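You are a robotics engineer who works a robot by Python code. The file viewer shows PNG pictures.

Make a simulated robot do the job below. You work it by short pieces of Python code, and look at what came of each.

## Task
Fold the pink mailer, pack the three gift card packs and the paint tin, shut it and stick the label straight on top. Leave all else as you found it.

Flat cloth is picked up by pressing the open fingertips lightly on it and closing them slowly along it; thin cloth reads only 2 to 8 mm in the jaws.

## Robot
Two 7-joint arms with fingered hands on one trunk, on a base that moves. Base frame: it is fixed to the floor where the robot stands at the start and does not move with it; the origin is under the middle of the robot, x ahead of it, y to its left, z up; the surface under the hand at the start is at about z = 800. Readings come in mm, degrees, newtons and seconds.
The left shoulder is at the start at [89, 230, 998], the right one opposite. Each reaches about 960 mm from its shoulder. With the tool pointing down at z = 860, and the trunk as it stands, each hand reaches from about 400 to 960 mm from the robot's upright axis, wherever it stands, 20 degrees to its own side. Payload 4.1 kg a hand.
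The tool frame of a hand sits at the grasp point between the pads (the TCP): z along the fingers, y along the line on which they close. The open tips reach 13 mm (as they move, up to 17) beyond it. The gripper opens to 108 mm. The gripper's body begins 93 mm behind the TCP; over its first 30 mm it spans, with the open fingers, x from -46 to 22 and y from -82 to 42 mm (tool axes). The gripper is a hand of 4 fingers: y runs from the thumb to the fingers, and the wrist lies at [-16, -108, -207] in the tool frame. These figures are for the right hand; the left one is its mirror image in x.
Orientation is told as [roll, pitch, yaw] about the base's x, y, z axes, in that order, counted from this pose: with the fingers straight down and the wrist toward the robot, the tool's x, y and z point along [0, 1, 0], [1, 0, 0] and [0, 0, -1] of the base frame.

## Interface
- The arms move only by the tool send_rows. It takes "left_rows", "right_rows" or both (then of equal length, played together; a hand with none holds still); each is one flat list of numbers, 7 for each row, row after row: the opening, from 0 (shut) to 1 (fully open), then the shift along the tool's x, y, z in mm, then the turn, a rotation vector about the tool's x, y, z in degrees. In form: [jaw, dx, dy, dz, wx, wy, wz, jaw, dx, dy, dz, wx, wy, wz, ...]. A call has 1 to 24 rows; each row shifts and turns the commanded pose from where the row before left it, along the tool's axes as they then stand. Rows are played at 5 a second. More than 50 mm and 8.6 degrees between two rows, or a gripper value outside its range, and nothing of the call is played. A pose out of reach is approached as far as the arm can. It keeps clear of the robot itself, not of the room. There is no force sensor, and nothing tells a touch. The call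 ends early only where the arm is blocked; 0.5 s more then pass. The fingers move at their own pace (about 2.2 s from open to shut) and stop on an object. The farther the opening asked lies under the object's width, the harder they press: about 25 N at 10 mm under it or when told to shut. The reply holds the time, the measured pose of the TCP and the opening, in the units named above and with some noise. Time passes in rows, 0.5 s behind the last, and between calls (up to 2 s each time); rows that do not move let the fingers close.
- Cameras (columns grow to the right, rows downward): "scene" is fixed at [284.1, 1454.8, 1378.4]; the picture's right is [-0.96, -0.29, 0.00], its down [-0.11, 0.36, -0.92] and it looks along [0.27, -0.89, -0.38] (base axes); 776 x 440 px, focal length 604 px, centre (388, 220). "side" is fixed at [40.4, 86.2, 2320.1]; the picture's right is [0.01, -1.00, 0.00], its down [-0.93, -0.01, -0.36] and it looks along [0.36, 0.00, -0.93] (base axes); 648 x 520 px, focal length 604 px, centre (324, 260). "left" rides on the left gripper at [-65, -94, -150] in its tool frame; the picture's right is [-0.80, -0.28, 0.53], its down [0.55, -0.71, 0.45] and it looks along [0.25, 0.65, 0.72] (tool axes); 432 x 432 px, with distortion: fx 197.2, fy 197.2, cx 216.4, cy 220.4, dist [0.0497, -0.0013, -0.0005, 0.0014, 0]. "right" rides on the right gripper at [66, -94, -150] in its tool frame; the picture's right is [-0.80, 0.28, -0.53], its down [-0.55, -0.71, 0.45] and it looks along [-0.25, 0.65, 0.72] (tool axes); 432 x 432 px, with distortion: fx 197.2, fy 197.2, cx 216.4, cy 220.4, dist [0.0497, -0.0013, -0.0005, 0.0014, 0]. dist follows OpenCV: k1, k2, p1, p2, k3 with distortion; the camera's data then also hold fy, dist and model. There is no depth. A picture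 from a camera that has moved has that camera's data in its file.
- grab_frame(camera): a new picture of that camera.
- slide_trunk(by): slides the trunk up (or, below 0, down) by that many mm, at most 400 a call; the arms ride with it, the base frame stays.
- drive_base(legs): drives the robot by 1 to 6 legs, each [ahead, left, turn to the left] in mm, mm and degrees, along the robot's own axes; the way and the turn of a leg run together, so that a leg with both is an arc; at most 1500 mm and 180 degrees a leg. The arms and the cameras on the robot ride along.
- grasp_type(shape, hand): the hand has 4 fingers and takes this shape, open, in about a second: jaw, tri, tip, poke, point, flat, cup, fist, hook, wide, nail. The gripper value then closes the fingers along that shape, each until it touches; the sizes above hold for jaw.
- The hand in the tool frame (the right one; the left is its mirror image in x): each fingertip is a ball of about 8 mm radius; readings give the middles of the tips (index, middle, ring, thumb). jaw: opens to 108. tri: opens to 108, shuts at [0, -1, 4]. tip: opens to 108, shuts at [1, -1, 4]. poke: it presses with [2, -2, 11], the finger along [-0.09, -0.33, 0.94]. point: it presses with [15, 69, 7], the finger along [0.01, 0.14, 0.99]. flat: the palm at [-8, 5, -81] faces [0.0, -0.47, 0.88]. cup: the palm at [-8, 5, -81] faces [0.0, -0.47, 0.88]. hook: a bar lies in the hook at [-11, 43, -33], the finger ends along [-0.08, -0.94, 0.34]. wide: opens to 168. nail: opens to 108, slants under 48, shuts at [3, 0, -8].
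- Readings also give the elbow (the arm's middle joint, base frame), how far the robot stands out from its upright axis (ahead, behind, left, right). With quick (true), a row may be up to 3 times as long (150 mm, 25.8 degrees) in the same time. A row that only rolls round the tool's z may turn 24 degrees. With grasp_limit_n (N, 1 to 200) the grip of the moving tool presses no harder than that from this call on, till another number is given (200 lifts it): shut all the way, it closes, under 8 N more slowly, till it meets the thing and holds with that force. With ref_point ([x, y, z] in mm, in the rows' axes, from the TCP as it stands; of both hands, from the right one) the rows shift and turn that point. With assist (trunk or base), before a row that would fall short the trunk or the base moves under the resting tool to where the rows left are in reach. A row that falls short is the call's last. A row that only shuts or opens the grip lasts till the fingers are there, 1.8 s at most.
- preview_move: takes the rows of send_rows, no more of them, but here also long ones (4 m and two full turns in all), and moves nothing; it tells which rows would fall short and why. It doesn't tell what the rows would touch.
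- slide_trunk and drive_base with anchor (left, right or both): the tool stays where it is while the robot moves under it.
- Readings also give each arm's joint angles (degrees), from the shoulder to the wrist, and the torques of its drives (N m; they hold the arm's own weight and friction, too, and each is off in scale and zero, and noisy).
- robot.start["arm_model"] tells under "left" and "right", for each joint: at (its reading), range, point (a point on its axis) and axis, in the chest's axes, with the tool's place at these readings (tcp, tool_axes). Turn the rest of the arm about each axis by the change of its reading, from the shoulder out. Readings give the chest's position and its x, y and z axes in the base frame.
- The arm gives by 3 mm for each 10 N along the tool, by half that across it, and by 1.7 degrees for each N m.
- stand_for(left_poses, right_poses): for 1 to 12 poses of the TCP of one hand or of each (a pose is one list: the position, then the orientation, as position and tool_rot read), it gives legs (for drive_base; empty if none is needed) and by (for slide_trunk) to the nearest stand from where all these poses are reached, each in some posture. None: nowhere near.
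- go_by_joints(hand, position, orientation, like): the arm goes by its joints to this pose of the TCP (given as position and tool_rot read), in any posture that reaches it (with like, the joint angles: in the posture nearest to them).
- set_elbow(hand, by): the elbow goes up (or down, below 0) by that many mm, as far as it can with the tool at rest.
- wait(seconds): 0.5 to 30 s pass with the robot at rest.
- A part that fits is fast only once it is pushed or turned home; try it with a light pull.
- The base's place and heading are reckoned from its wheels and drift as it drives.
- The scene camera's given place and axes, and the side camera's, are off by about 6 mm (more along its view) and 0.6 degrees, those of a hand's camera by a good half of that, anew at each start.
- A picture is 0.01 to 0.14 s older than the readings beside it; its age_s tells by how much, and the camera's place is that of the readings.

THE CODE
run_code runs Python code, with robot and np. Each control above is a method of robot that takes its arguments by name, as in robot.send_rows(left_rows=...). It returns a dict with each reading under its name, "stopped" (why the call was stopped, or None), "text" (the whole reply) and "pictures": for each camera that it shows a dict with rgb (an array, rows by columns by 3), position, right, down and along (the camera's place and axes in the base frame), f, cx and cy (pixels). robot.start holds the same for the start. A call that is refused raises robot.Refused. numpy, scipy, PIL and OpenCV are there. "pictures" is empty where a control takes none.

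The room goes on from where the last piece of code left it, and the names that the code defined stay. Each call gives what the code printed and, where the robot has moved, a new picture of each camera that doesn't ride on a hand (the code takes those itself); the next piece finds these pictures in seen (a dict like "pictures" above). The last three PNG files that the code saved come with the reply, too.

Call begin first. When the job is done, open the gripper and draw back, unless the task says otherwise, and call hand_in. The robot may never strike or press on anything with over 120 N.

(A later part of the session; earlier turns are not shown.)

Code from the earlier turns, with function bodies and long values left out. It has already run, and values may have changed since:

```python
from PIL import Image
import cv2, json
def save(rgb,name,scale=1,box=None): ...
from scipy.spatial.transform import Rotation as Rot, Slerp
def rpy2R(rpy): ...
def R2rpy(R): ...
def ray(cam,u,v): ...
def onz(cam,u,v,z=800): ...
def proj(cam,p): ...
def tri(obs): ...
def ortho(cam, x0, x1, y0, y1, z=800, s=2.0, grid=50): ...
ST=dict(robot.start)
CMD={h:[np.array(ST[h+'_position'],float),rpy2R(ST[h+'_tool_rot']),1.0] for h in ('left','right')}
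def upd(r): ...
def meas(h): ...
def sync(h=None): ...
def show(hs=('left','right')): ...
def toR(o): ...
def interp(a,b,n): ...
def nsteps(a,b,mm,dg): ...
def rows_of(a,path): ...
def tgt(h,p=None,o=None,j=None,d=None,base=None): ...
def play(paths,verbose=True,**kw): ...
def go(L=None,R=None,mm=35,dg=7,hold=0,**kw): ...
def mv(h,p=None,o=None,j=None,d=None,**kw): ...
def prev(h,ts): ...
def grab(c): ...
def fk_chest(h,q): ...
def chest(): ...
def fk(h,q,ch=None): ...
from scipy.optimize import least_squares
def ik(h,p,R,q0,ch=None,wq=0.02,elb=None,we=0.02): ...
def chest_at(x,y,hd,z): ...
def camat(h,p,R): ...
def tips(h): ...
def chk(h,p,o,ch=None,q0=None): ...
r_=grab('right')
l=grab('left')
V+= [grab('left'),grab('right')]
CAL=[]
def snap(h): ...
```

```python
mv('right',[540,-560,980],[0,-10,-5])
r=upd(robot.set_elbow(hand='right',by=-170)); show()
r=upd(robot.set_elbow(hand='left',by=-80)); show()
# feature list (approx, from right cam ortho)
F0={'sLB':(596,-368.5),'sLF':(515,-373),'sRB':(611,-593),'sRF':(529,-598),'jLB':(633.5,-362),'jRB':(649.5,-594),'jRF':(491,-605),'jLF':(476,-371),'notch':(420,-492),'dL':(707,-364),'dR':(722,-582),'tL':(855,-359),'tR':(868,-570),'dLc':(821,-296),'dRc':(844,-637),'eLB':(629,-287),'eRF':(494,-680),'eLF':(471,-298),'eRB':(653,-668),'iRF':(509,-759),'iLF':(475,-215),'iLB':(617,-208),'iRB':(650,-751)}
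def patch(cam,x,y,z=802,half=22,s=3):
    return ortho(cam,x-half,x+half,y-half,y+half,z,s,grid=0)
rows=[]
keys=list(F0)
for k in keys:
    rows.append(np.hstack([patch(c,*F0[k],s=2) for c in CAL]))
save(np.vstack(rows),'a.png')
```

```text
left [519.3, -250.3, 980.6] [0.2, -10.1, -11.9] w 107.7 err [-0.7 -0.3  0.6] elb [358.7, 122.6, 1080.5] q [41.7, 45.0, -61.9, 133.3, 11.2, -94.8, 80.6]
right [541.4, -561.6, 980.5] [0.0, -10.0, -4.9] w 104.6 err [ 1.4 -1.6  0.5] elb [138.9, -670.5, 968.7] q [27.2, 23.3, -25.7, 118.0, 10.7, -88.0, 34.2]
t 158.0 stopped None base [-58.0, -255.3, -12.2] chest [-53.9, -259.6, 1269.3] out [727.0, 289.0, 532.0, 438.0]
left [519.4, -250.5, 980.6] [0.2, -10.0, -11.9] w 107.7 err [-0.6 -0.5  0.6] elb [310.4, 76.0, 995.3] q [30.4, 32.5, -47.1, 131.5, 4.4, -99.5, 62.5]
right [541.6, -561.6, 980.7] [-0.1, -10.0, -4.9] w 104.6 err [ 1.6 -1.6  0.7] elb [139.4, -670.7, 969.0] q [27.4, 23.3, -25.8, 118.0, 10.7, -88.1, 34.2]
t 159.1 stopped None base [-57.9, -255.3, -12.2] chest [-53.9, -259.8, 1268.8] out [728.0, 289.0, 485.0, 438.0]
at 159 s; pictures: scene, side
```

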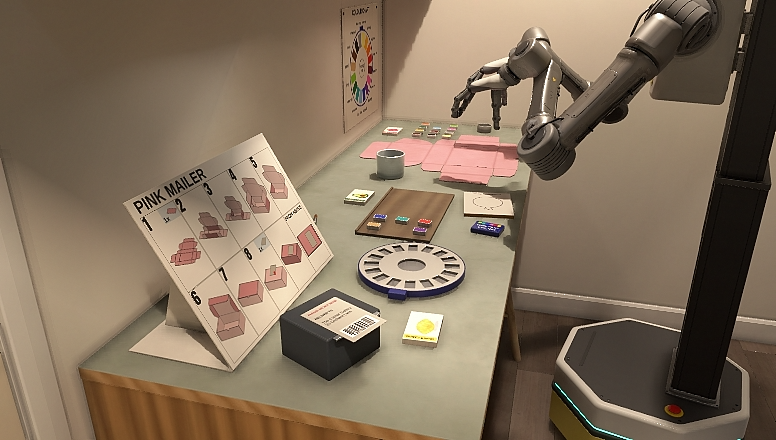

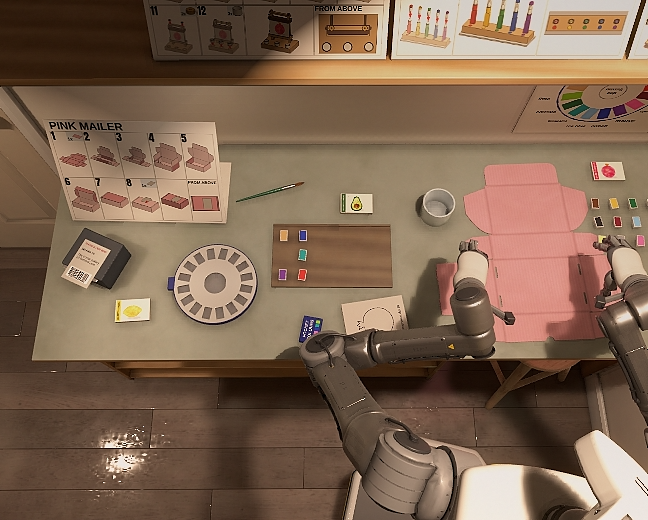

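View /workdir/runs/start0/a.png

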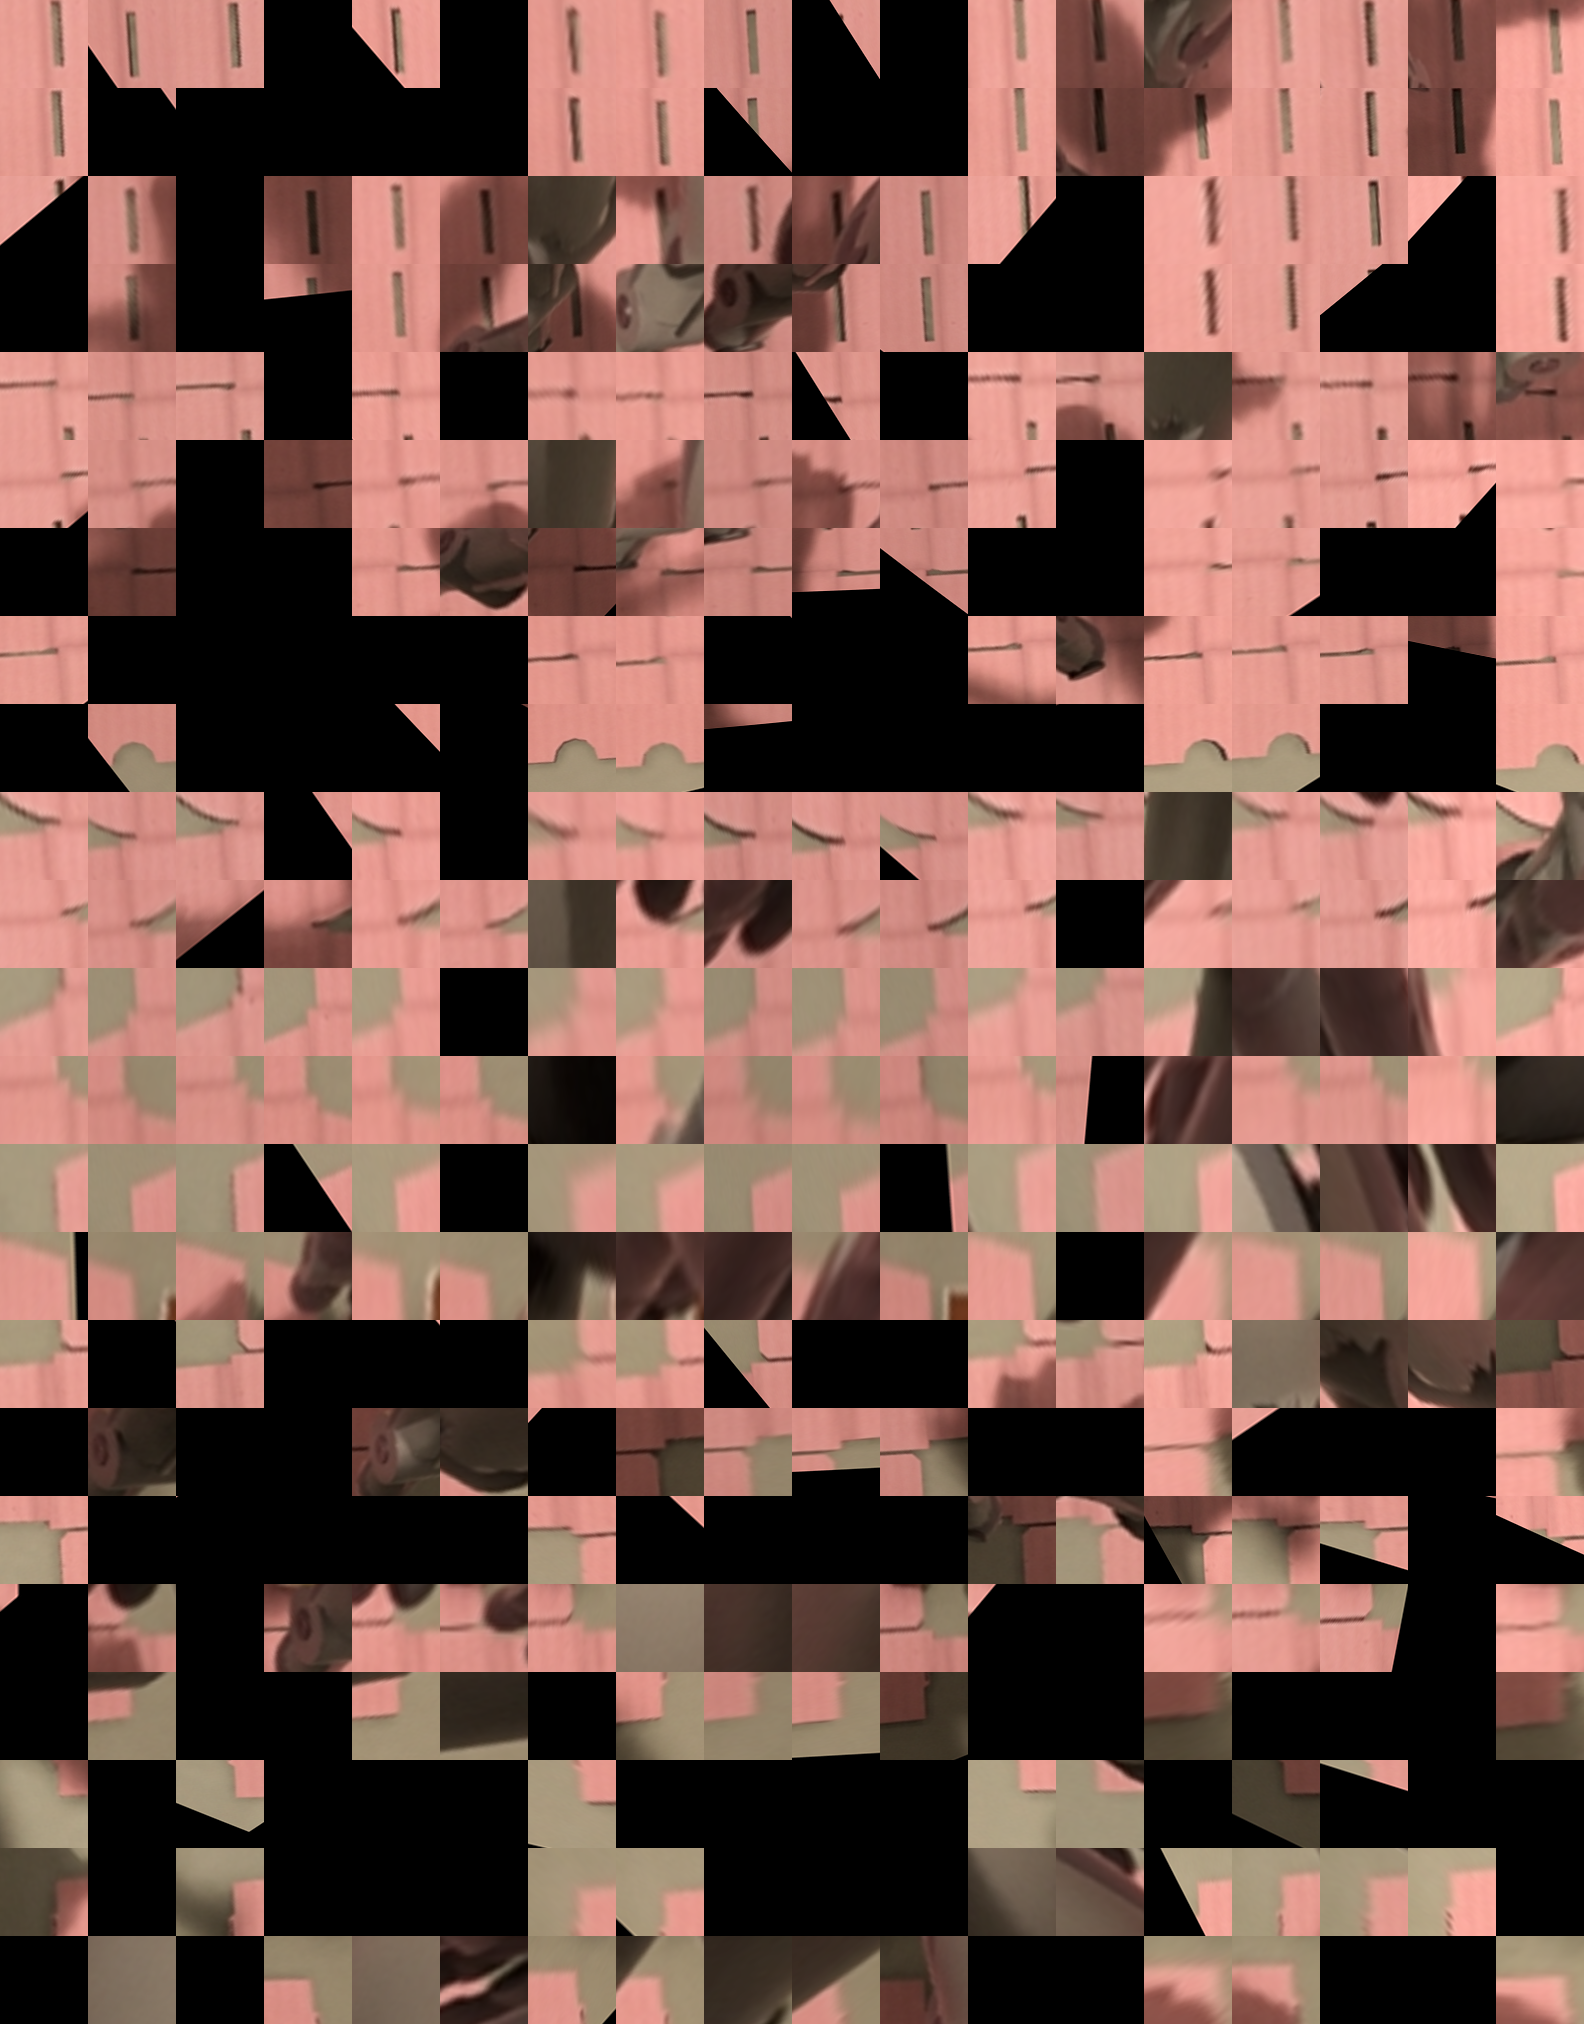

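```python
REF=dict(zip(keys,[8,14,10,10,8,10,4,6,7,8,10,3,3,4,5,7,8,6,6,4,6,7,3]))
def chroma(im):
    f=im.astype(np.float32)+2; return np.log(f[...,0]/f[...,1])
OBS=[]
s=3
for k in keys:
    x,y=F0[k]; half=19 if k[0]=='s' else 13
    c=CAL[REF[k]]
    cx,cy=(x+3,y-4) if c['h']=='left' else (x,y)
    T=chroma(patch(c,cx,cy,half=half,s=s))
    for i,c in enumerate(CAL):
        big=patch(c,x,y,half=half+14,s=s)
        m=cv2.matchTemplate(chroma(big),T,cv2.TM_CCOEFF_NORMED)
        _,mx,_,loc=cv2.minMaxLoc(m)
        sub=big[loc[1]:loc[1]+T.shape[0],loc[0]:loc[0]+T.shape[1]]
        if mx>0.86 and (sub.sum(-1)<10).mean()<0.01 and 0<loc[0]<m.shape[1]-1 and 0<loc[1]<m.shape[0]-1:
            px=x+14-loc[1]/s; py=y+14-loc[0]/s
            OBS.append((k,i,proj(c,[px,py,802]),mx))
print(len(OBS),{k:sum(o[0]==k for o in OBS) for k in keys})
def fixcam(c,par):
    A=np.array([c['right'],c['down'],c['along']],float).T
    U,_,Vt=np.linalg.svd(A); A=U@Vt
    A2=A@Rot.from_rotvec(np.radians(par[3:6])).as_matrix()
    d=dict(c); d['position']=np.array(c['position'])+A@par[:3]; d['right'],d['down'],d['along']=A2.T
    return d
ks=[k for k in keys if sum(o[0]==k for o in OBS)>=3]
def unpack(x): return {'left':x[:6],'right':x[6:12]},x[12],x[13:13+2*len(ks)].reshape(-1,2),x[13+2*len(ks):].reshape(-1,6)
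def res(x):
    cp,z,pts,pv=unpack(x); cams=[fixcam(c,cp[c['h']]+pv[i]) for i,c in enumerate(CAL)]
    e=[ (proj(cams[i],[*pts[ks.index(k)],z])-uv)/0.5 for k,i,uv,_ in OBS if k in ks]
    return np.concatenate(e+[x[:12]/np.array([4,4,4,.4,.4,.4]*2),(pv/np.array([.5,.5,.5,.13,.13,.13])).ravel(),[(z-802)/5]])
x0=np.concatenate([np.zeros(12),[802],np.array([F0[k] for k in ks]).ravel(),np.zeros(6*len(CAL))])
sol=least_squares(res,x0,loss='soft_l1',f_scale=1.5)
cp,z,pts,pv=unpack(sol.x)
np.set_printoptions(precision=2,suppress=True)
print(cp,z,np.sqrt(np.mean(sol.fun[:2*sum(o[0] in ks for o in OBS)]**2))*.5)
cov=np.linalg.inv(sol.jac.T@sol.jac); print(np.sqrt(np.diag(cov))[:13])
print({k:np.round(p,1).tolist() for k,p in zip(ks,pts)})
```

```text
146 {'sLB': 6, 'sLF': 5, 'sRB': 3, 'sRF': 2, 'jLB': 2, 'jRB': 3, 'jRF': 1, 'jLF': 1, 'notch': 5, 'dL': 13, 'dR': 5, 'tL': 13, 'tR': 13, 'dLc': 12, 'dRc': 8, 'eLB': 8, 'eRF': 6, 'eLF': 6, 'eRB': 8, 'iRF': 8, 'iLF': 5, 'iLB': 7, 'iRB': 6}
{'left': array([-0.72,  4.46,  0.58, -0.29,  0.19, -0.06]), 'right': array([-0.16, -0.05,  0.24,  0.04, -0.05,  0.24])} 802.3466135907172 0.6114991984385073
[0.89 0.78 0.93 0.1  0.11 0.1  0.96 0.76 0.92 0.11 0.12 0.1  0.95]
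{'sLB': [595.9, -367.3], 'sLF': [513.6, -374.1], 'sRB': [611.8, -591.9], 'jRB': [650.5, -592.8], 'notch': [421.2, -491.2], 'dL': [707.7, -363.3], 'dR': [723.0, -581.1], 'tL': [855.5, -357.9], 'tR': [867.4, -568.8], 'dLc': [820.1, -296.8], 'dRc': [844.5, -636.6], 'eLB': [630.4, -287.1], 'eRF': [493.0, -677.1], 'eLF': [471.1, -297.4], 'eRB': [650.2, -665.8], 'iRF': [507.4, -756.8], 'iLF': [475.1, -213.9], 'iLB': [618.4, -208.4], 'iRB': [650.0, -748.8]}
at 159 s; pictures: none, as the robot has not moved
```

```python
np.set_printoptions(precision=1,suppress=True)
CP=cp
def snap(h):
    c=grab(h)
    if h in CP: c=fixcam(c,CP[h])
    c=dict(c); c['h']=h; return c
CALF=[fixcam(c,cp[c['h']]+pv[i]) for i,c in enumerate(CAL)]
BOX=[563.0,-483.5,3.6]
def bR(B=None): B=B or BOX; return Rot.from_euler('z',B[2],degrees=True).as_matrix()
def bw(a,b,z=0,B=None):
    B=B or BOX; return np.array([B[0],B[1],ZT])+bR(B)@np.array([a,b,z],float)
def wb(p,B=None):
    B=B or BOX; return (np.asarray(p,float)-np.array([B[0],B[1],ZT]))@bR(B)
ZT=800.0
def plane_view(cam,O,U,Vv,u0,u1,v0,v1,s):
    # image right = U, image up = Vv
    H=int((v1-v0)*s);W=int((u1-u0)*s)
    uu=u0+(np.arange(W)+.5)/s; vv=v1-(np.arange(H)+.5)/s
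    Pn=O+uu[None,:,None]*U+vv[:,None,None]*Vv
    uv=proj(cam,Pn).astype(np.float32)
    q=Pn-np.array(cam['position']); dist=np.linalg.norm(q,axis=-1); cs=(q@np.array(cam['along']))/dist
    im=cv2.remap(np.asarray(cam['rgb']).astype(np.uint8),uv[...,0],uv[...,1],cv2.INTER_CUBIC); im[cs<0.4]=0
    return im,dist
def gridon(im,u0,u1,v0,v1,s,g,neg=True):
    im=np.ascontiguousarray(im); ov=im.copy(); H,W=im.shape[:2]
    for v in range(int(np.ceil(v0/g))*g,int(v1)+1,g):
        r=int(round((v1-v)*s)); cv2.line(ov,(0,r),(W,r),(0,255,255),1)
        for I in (im,ov): cv2.putText(I,str(v),(2,r-2),0,0.4,(255,255,0),1)
    for u in range(int(np.ceil(u0/g))*g,int(u1)+1,g):
        c=int(round((u-u0)*s)); cv2.line(ov,(c,0),(c,H),(0,255,255),1)
        for I in (im,ov): cv2.putText(I,str(-u if neg else u),(c+2,12),0,0.4,(255,255,0),1)
    return cv2.addWeighted(im,0.75,ov,0.25,0)
def bortho(cam,a0,a1,b0,b1,z=2,s=3,g=20):
    im,d=plane_view(cam,bw(0,0,z),-bR()[:,1],bR()[:,0],-b1,-b0,a0,a1,s)
    return gridon(im,-b1,-b0,a0,a1,s,g) if g else im
ims=[];ws=[]
for c in CALF:
    im,d=plane_view(c,bw(0,0,2.3),-bR()[:,1],bR()[:,0],-290,290,-165,385,2.6)
    f=im.astype(float); ok=(f.sum(-1)>330)
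    ok=cv2.erode(ok.astype(np.uint8),np.ones((1,1)))>0
    ok|=cv2.morphologyEx(ok.astype(np.uint8),cv2.MORPH_CLOSE,np.ones((19,19)))>0
    ims.append(f); ws.append(ok/d**6)
ims=np.array(ims);ws=np.array(ws)
M=(ims*ws[...,None]).sum(0)/(ws.sum(0)[...,None]+1e-30)
save(gridon(M.astype(np.uint8),-290,290,-165,385,2.6,20),'a.png')
mv('right',[690,-690,870],[0,0,-25],hold=1); r_=snap('right'); save(r_['rgb'],'b.png',3); show()
```

```text
left [519.5, -252.0, 981.4] [0.2, -10.1, -11.9] w 107.7 err [-0.5 -2.   1.4] elb [310.2, 80.5, 995.2] q [30.4, 32.6, -47.3, 131.7, 4.2, -99.6, 62.7]
right [689.9, -693.5, 873.8] [0.1, -0.1, -25.1] w 104.6 err [-0.1 -3.5  3.8] elb [247.2, -642.7, 1038.7] q [45.3, 19.4, -22.3, 62.4, 12.0, -67.9, 38.2]
t 161.1 stopped None base [-58.0, -255.3, -12.2] chest [-53.7, -260.0, 1268.8] out [903.0, 289.0, 485.0, 394.0]
at 161 s; pictures: scene, side, a.png, b.png
```

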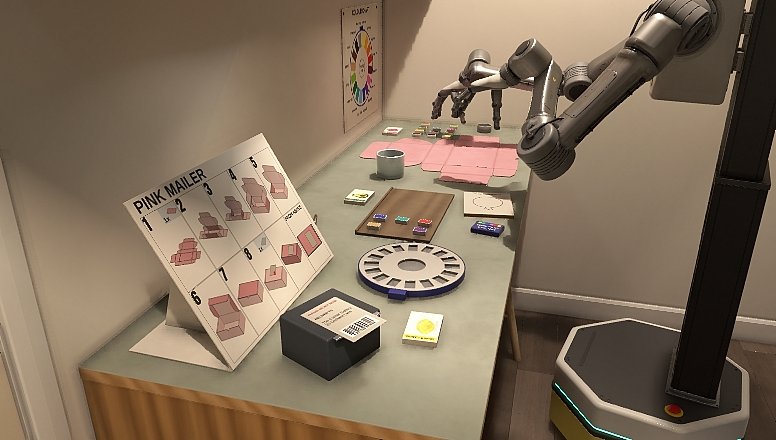

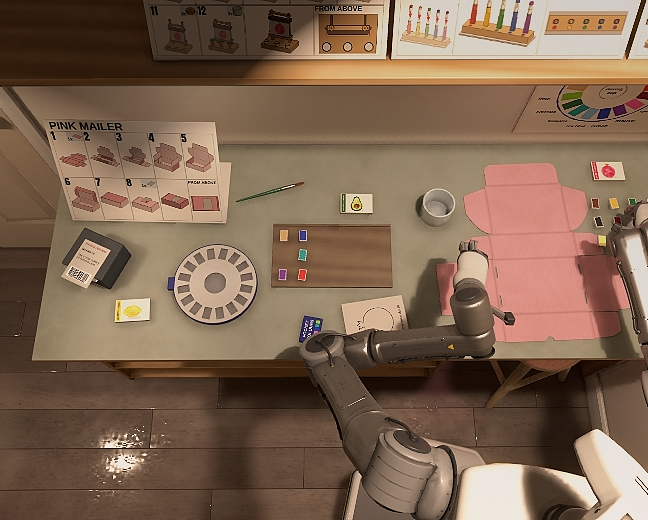

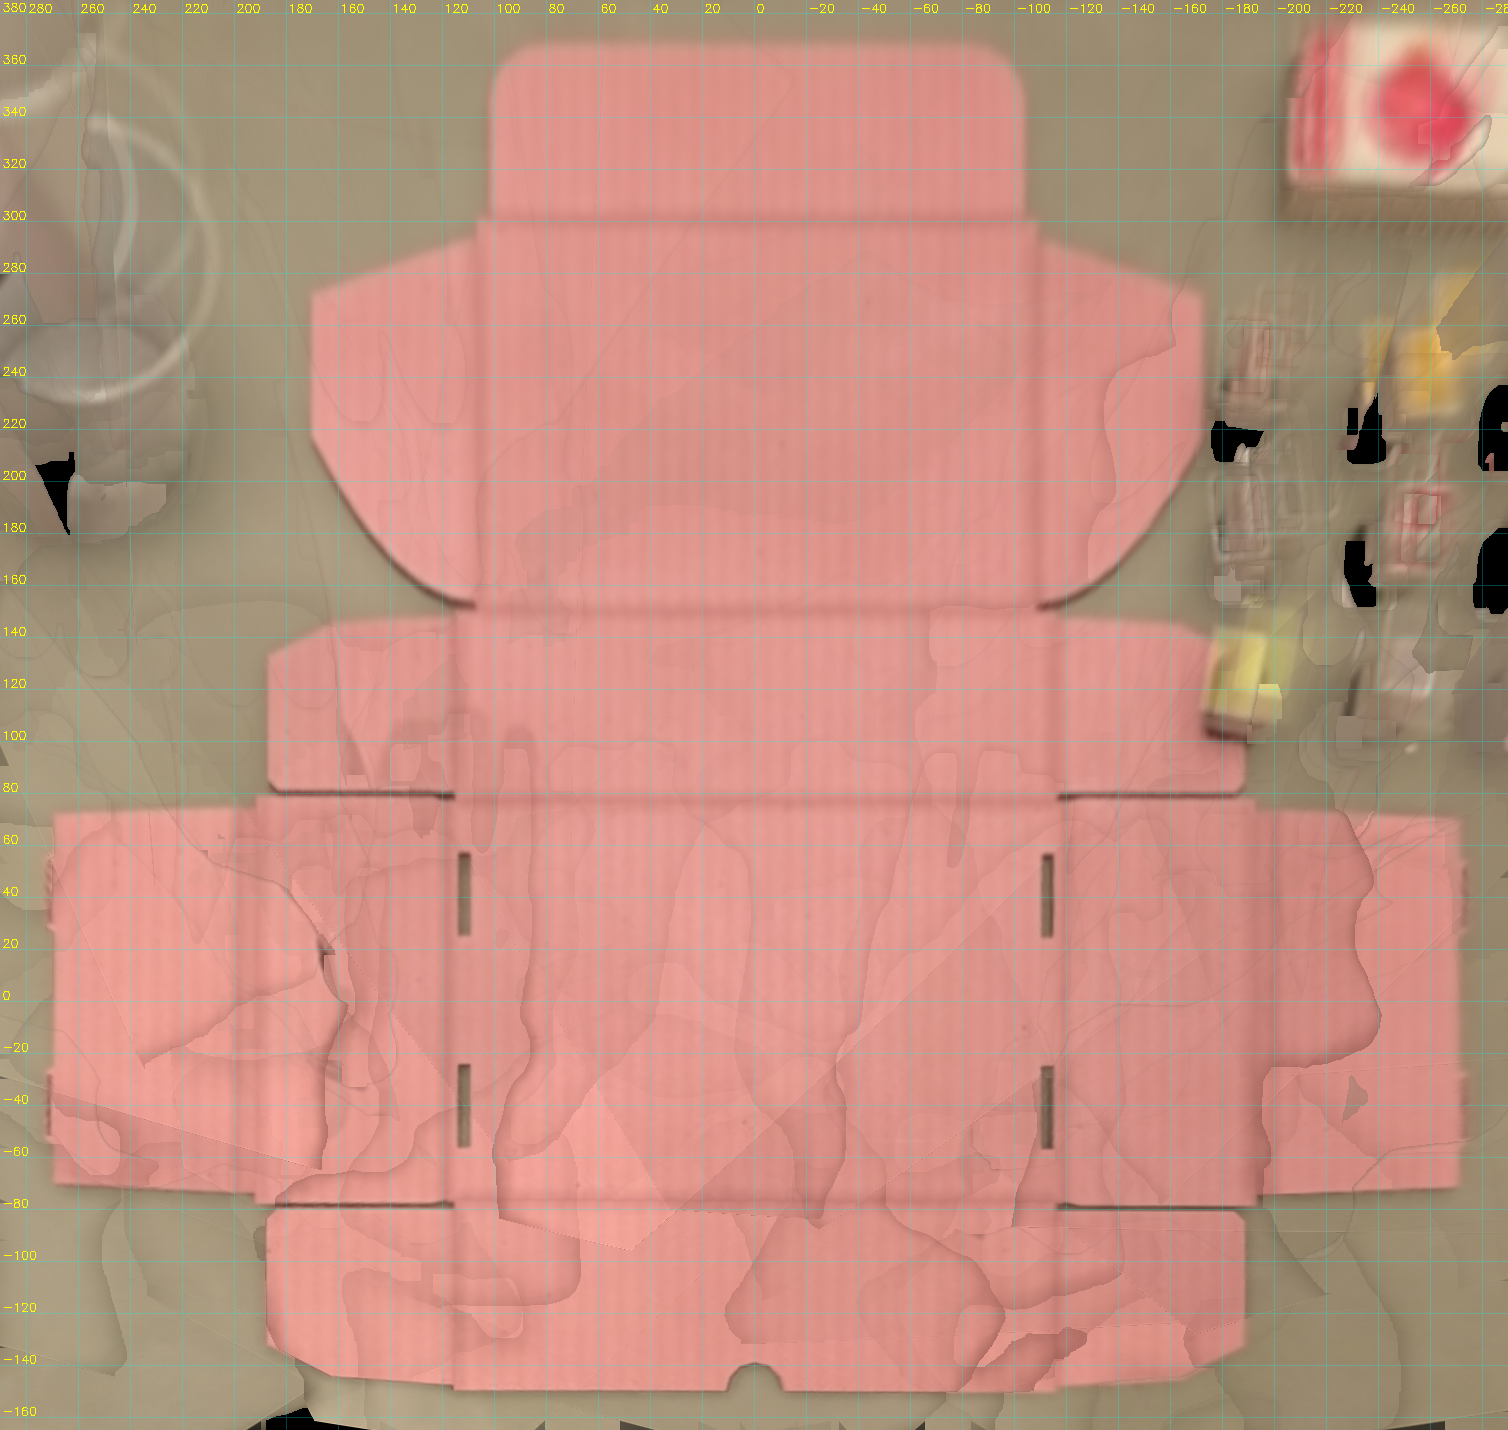

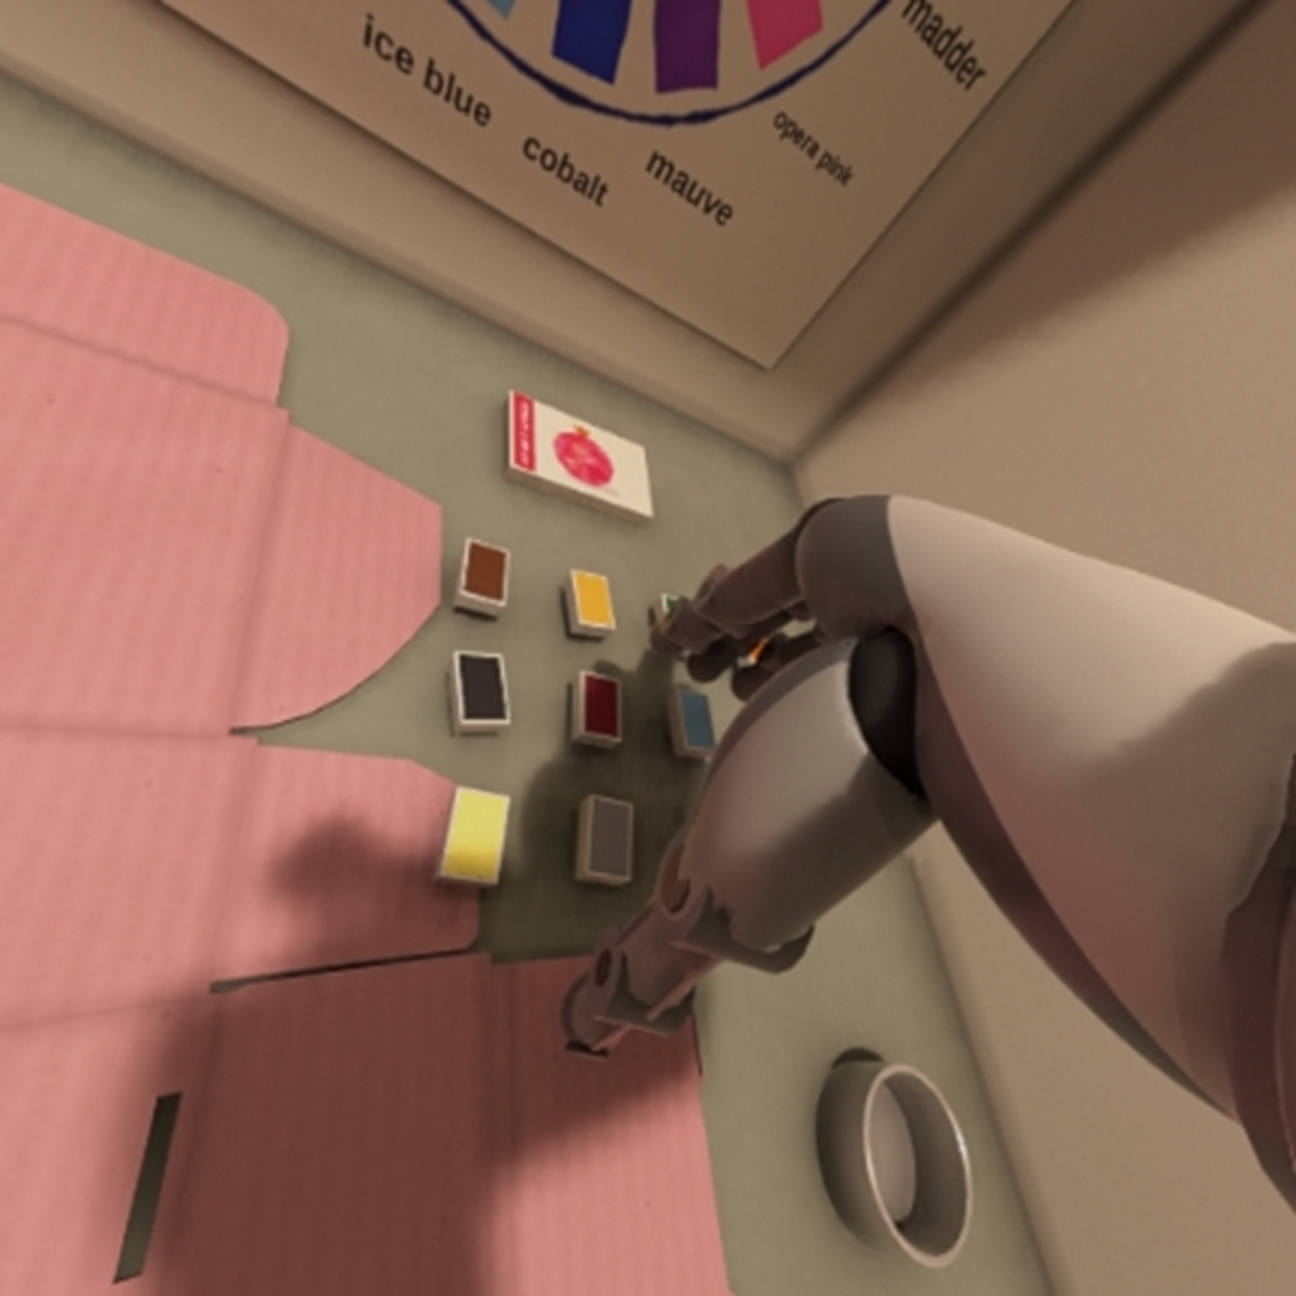

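```python
BOX=[563.0,-484.0,3.55]
PANVIEW=r_
c10=CALF[10]
for a,b in [((458,788),(604,582)),((510,795),(631,610)),((497,882),(590,647)),((440,875),(563,618))]:
    print(tri([(r_,a[0]/3-.33,a[1]/3-.33),(c10,b[0]/3-.33,b[1]/3-.33)]))
save(ortho(r_,620,1000,-900,-600,z=812,s=3,grid=20),'a.png')
for uv in [(793,462),(0,68),(905,850),(1050,1290)]: print(onz(r_,uv[0]/3,uv[1]/3,800))
def settle(hs=('left','right'),n=1):
    return play({h:[tgt(h)]*n for h in hs})
settle(); show(); settle(); show()
```

```text
(array([ 702.3, -650.9,  819.5]), [array([ 0.1, -0. ]), array([-0.1, -0. ])])
(array([ 701.3, -669.7,  819.2]), [array([-0.1,  0. ]), array([0.1, 0. ])])
(array([ 671.6, -666.9,  815.4]), [array([-0.7,  0.4]), array([0.6, 0.1])])
(array([ 674.3, -648.5,  813.9]), [array([-0.2,  0.1]), array([0.2, 0. ])])
[1019.6 -921.4  800. ]
[1003.8 -451.3  800. ]
[ 695.3 -920.6  800. ]
[ 515.9 -925.5  800. ]
left [519.2, -252.5, 979.9] [0.2, -10.1, -11.9] w 107.7 err [-0.8 -2.5 -0.1] elb [311.6, 76.0, 995.8] q [30.4, 32.5, -47.4, 131.8, 4.1, -99.8, 62.7]
right [691.1, -694.3, 872.2] [0.1, -0.2, -25.1] w 104.6 err [ 1.1 -4.3  2.2] elb [247.2, -642.7, 1038.7] q [45.2, 19.4, -22.3, 62.4, 11.9, -67.8, 38.3]
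t 162.2 stopped None base [-57.9, -255.3, -12.2] chest [-52.8, -258.5, 1268.3] out [903.0, 289.0, 484.0, 394.0]
left [519.4, -252.9, 979.9] [0.2, -10.1, -11.9] w 107.7 err [-0.6 -2.9 -0.1] elb [313.4, 78.4, 995.6] q [30.5, 32.4, -47.4, 131.7, 4.1, -99.8, 62.7]
right [691.1, -694.3, 872.2] [0.1, -0.2, -25.1] w 104.6 err [ 1.1 -4.3  2.2] elb [247.2, -642.7, 1038.7] q [45.2, 19.4, -22.3, 62.4, 11.9, -67.8, 38.3]
t 162.5 stopped None base [-57.9, -255.3, -12.2] chest [-52.8, -258.4, 1268.3] out [903.0, 289.0, 484.0, 394.0]
at 163 s; pictures: scene, side, a.png
```

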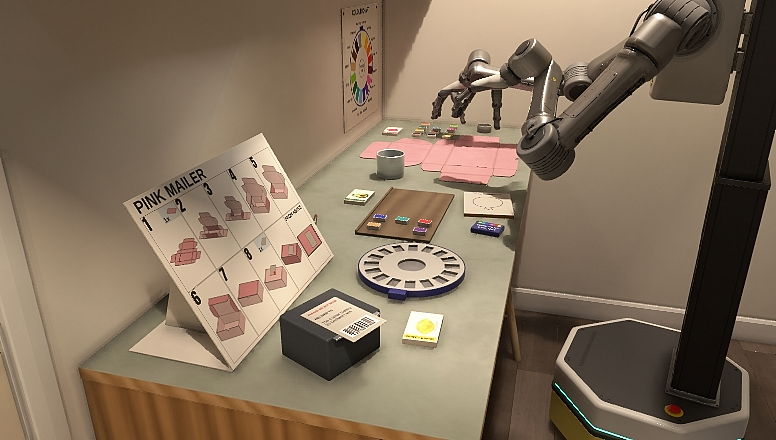

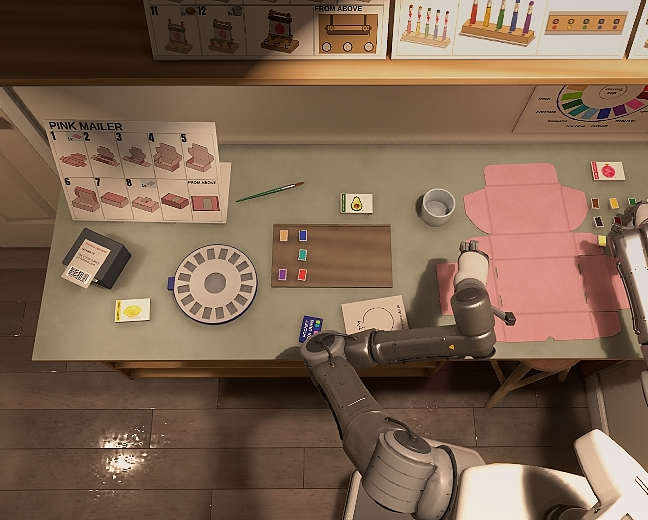

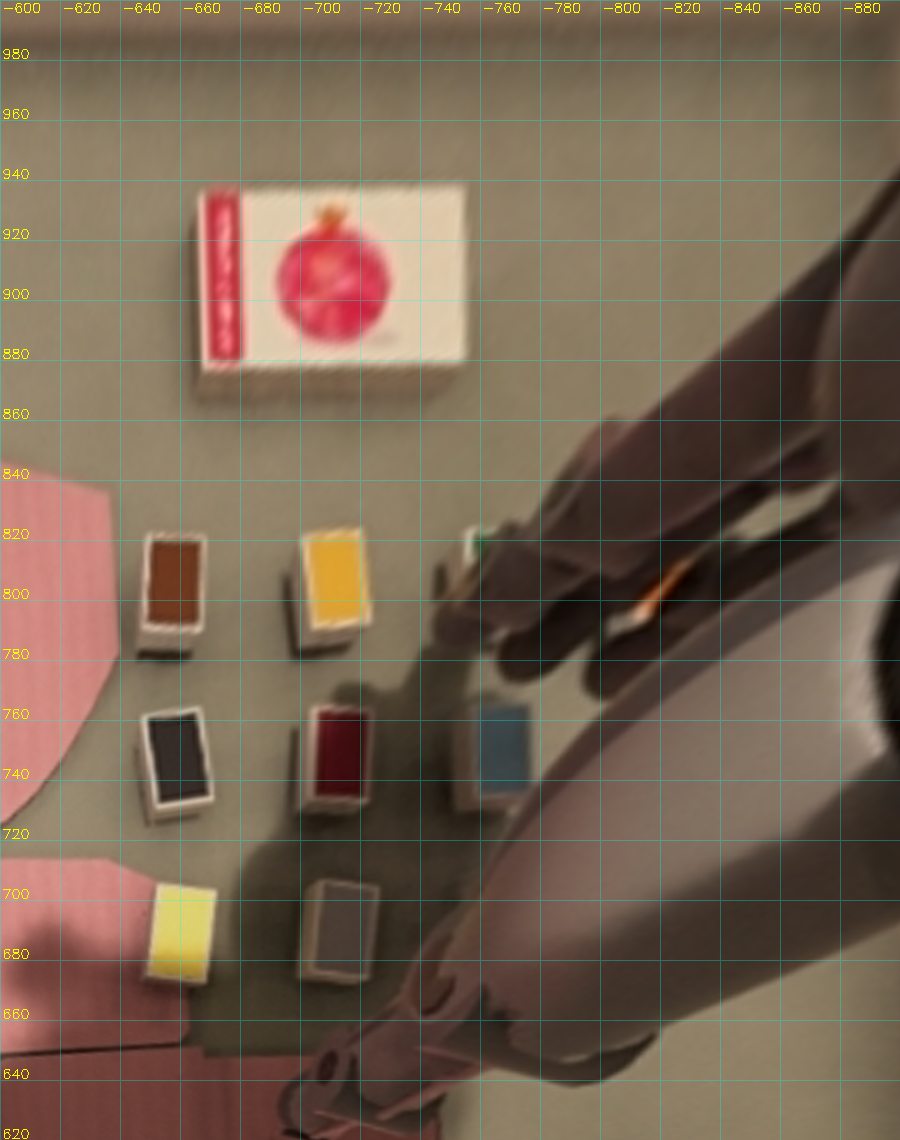

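```python
CONTACT={'left':False,'right':False}
def play(paths,**kw):
    n=max(len(v) for v in paths.values())
    paths={h:list(v)+[v[-1]]*(n-len(v)) for h,v in paths.items()}
    for i in range(0,n,24):
        args={}
        for h,v in paths.items():
            a=CMD[h] if CONTACT[h] else [*meas(h),CMD[h][2]]
            args[h+'_rows']=rows_of(a,v[i:i+24])
        r=upd(robot.send_rows(**args,**kw))
        for h,v in paths.items(): CMD[h]=[x.copy() if hasattr(x,'copy') else x for x in v[i:i+24][-1]]
        if ST['right_elbow'][1]<-820: print('WARNING right elbow',ST['right_elbow'])
        if r['stopped']:
            print('STOPPED',r['stopped']); 
            for h in paths: sync(h)
            return False
    return True
def shape(h,s):
    upd(robot.grasp_type(shape=s,hand=h)); CMD[h][2]=1.0
def tq(h): return np.array(ST[h+'_joint torques'])
def err(h): return np.array(ST[h+'_position'])-CMD[h][0]
shape('right','poke')
go(L=tgt('left',[600,-400,850],[0,0,-10],j=0.9),R=tgt('right',[692,-643,845],[0,0,0])); settle(); show()
print(ST['right_fingertips'],tips('right')[0]); print(ST['left_fingertips'],tips('left'))
CONTACT['left']=True
mv('left',[600,-400,820],mm=10)
for z in (817,815,813,811,809):
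    mv('left',[600,-400,z]); print(z,err('left'),tips('left')[:,2],tq('left'))
```

```text
left [601.5, -399.6, 848.4] [-0.2, 0.2, -9.7] w 98.6 err [ 1.5  0.4 -1.6] elb [339.7, -66.9, 998.8] q [41.3, 13.5, -53.5, 87.9, 7.7, -82.7, 65.8]
right [692.3, -641.5, 846.8] [0.1, 0.2, 0.1] w 0.0 err [0.3 1.5 1.8] elb [237.8, -647.2, 1032.8] q [44.2, 20.3, -25.9, 64.1, 27.5, -60.5, 14.7]
t 168.2 stopped None base [-58.0, -255.3, -12.2] chest [-52.0, -259.2, 1268.6] out [863.0, 289.0, 345.0, 403.0]
[[3.2, 0.6, 3.6], [-9.1, -3.6, -50.8], [-27.3, -8.2, -59.6], [6.5, -3.2, -45.3]] [ 692.9 -638.3  843.2]
[[-9.0, 55.9, 4.3], [10.0, 55.9, 4.3], [27.1, 57.0, 0.5], [6.7, -55.5, 3.3]] [[ 655.1 -417.9  843.9]
 [ 658.3 -399.2  843.9]
 [ 662.2 -382.5  847.6]
 [ 547.9 -383.7  845.3]]
817 [ 0.1  0.4 -0.7] [812.  812.  815.8 813. ] [23.4 -2.   6.  10.8 -2.2  0.8  0.2]
815 [0.5 0.4 1.1] [811.9 811.9 815.7 812.7] [22.9 -1.8  5.6 10.  -2.1  0.7  0.2]
813 [-0.2  0.2  2.1] [811.1 811.1 814.9 811.5] [20.3 -1.3  4.5  8.2 -0.9  0.4  0.3]
811 [1.  1.  3.9] [811.1 811.1 814.9 811.1] [18.6 -1.2  3.9  7.1 -0.4  0.3  0.2]
809 [-0.8  0.1  6.7] [812.2 812.2 815.9 811.6] [16.1 -0.8  2.9  5.7  0.5 -0.   0.2]
at 172 s; pictures: scene, side
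```

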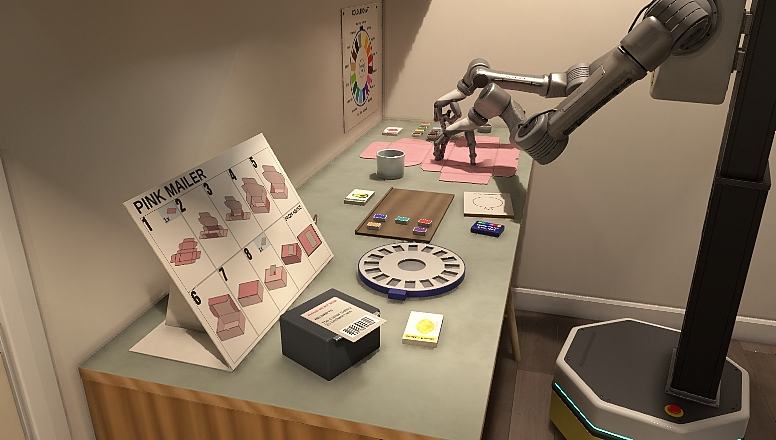

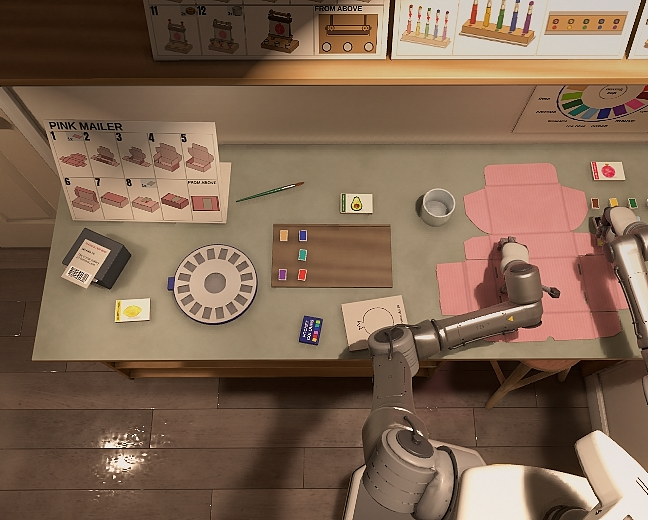

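```python
def jac(h):
    p,R,pts,axs=fk(h,ST[h+'_joint angles'])
    return np.array([np.cross(a,(p-o)/1000) for a,o in zip(axs,pts)]),axs
TQ0={}
def tare(h): TQ0[h]=tq(h)
def force(h):
    J,_=jac(h); w=np.array([1,1,1,1,1.5,1.5,1.5])
    return -np.linalg.lstsq(J*w[:,None],(tq(h)-TQ0[h])*w,rcond=None)[0]
def tipgo(h,target,i=0,o=None,**kw):
    R=CMD[h][1] if o is None else toR(o)
    return mv(h,np.array(target,float)-R@np.array(ST[h+'_fingertips'][i]),R,**kw)
mv('left',[600,-400,811])
tipgo('right',[690.5,-638.5,822],mm=10); tare('right'); tipgo('right',[690.5,-638.5,814],mm=4); tipgo('right',[690.5,-638.5,813.6]); print(tips('right')[0],force('right'))
l=snap('left'); r_=snap('right')
save(np.hstack([l['rgb'],r_['rgb']]),'a.png',2)
```

```text
[ 691.6 -639.2  812.7] [ 0.5  0.2 -0.2]
at 174 s; pictures: scene, side, a.png
```

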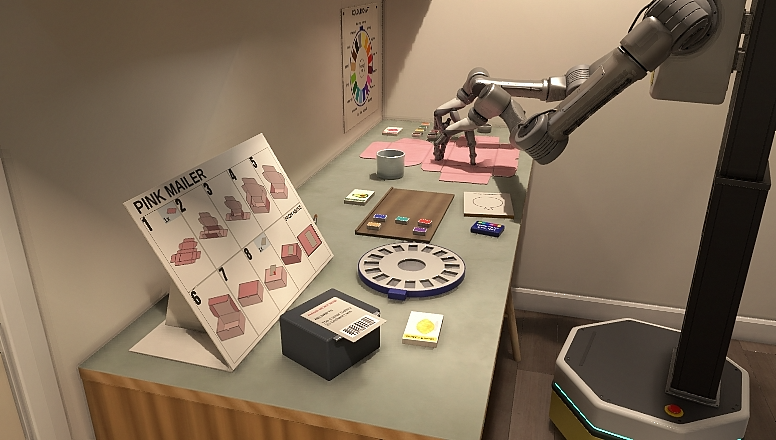

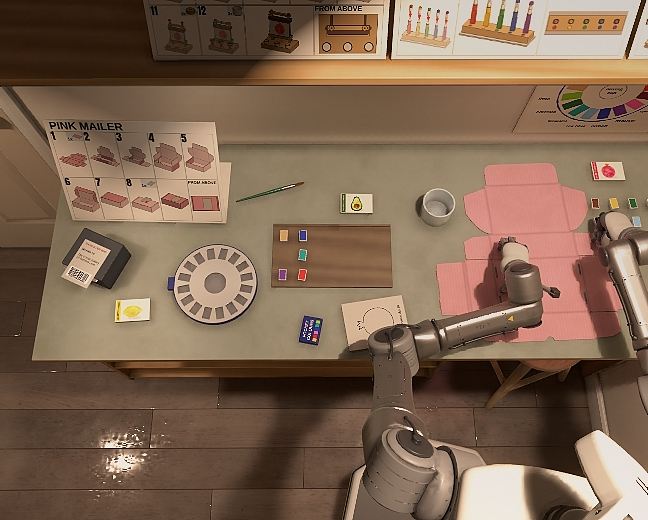

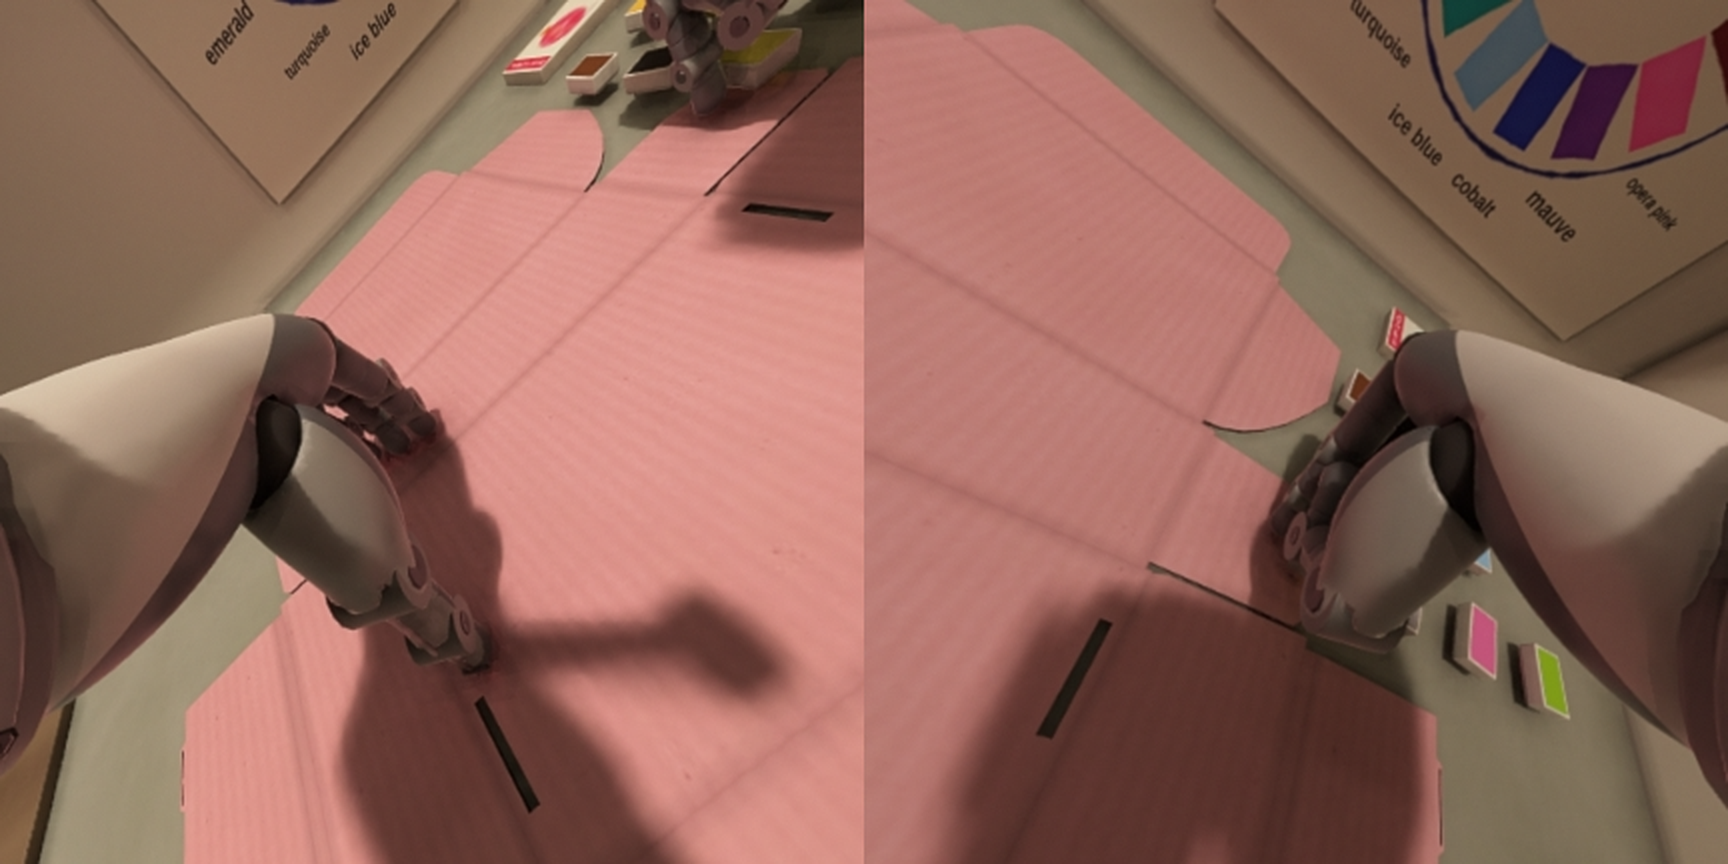

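```python
tipgo('right',[688.5,-641,813.3]); print(tips('right')[0])
ims=[]
def crop_at(c,p,half=50,sc=5):
    u,v=proj(c,p); im=Image.fromarray(np.asarray(c['rgb']).astype(np.uint8)).crop((int(u-half),int(v-half),int(u+half),int(v+half)))
    return np.array(im.resize((int(2*half*sc),int(2*half*sc)),Image.LANCZOS))
ims.append(crop_at(snap('left'),[689,-655,808]))
for k in range(2):
    mv('left',d=[0,7,0],mm=2); ims.append(crop_at(snap('left'),[689,-655,808])); print(err('left'),tips('left')[0],tips('right')[0])
save(np.hstack(ims),'a.png')
```

```text
[ 689.1 -640.5  811.9]
[-1.6 -2.5  4.5] [ 651.9 -414.3  812. ] [ 689.4 -641.6  812.9]
[ 0.3 -3.2  5.3] [ 651.8 -406.9  811.6] [ 689.1 -641.7  813. ]
at 178 s; pictures: scene, side, a.png
```

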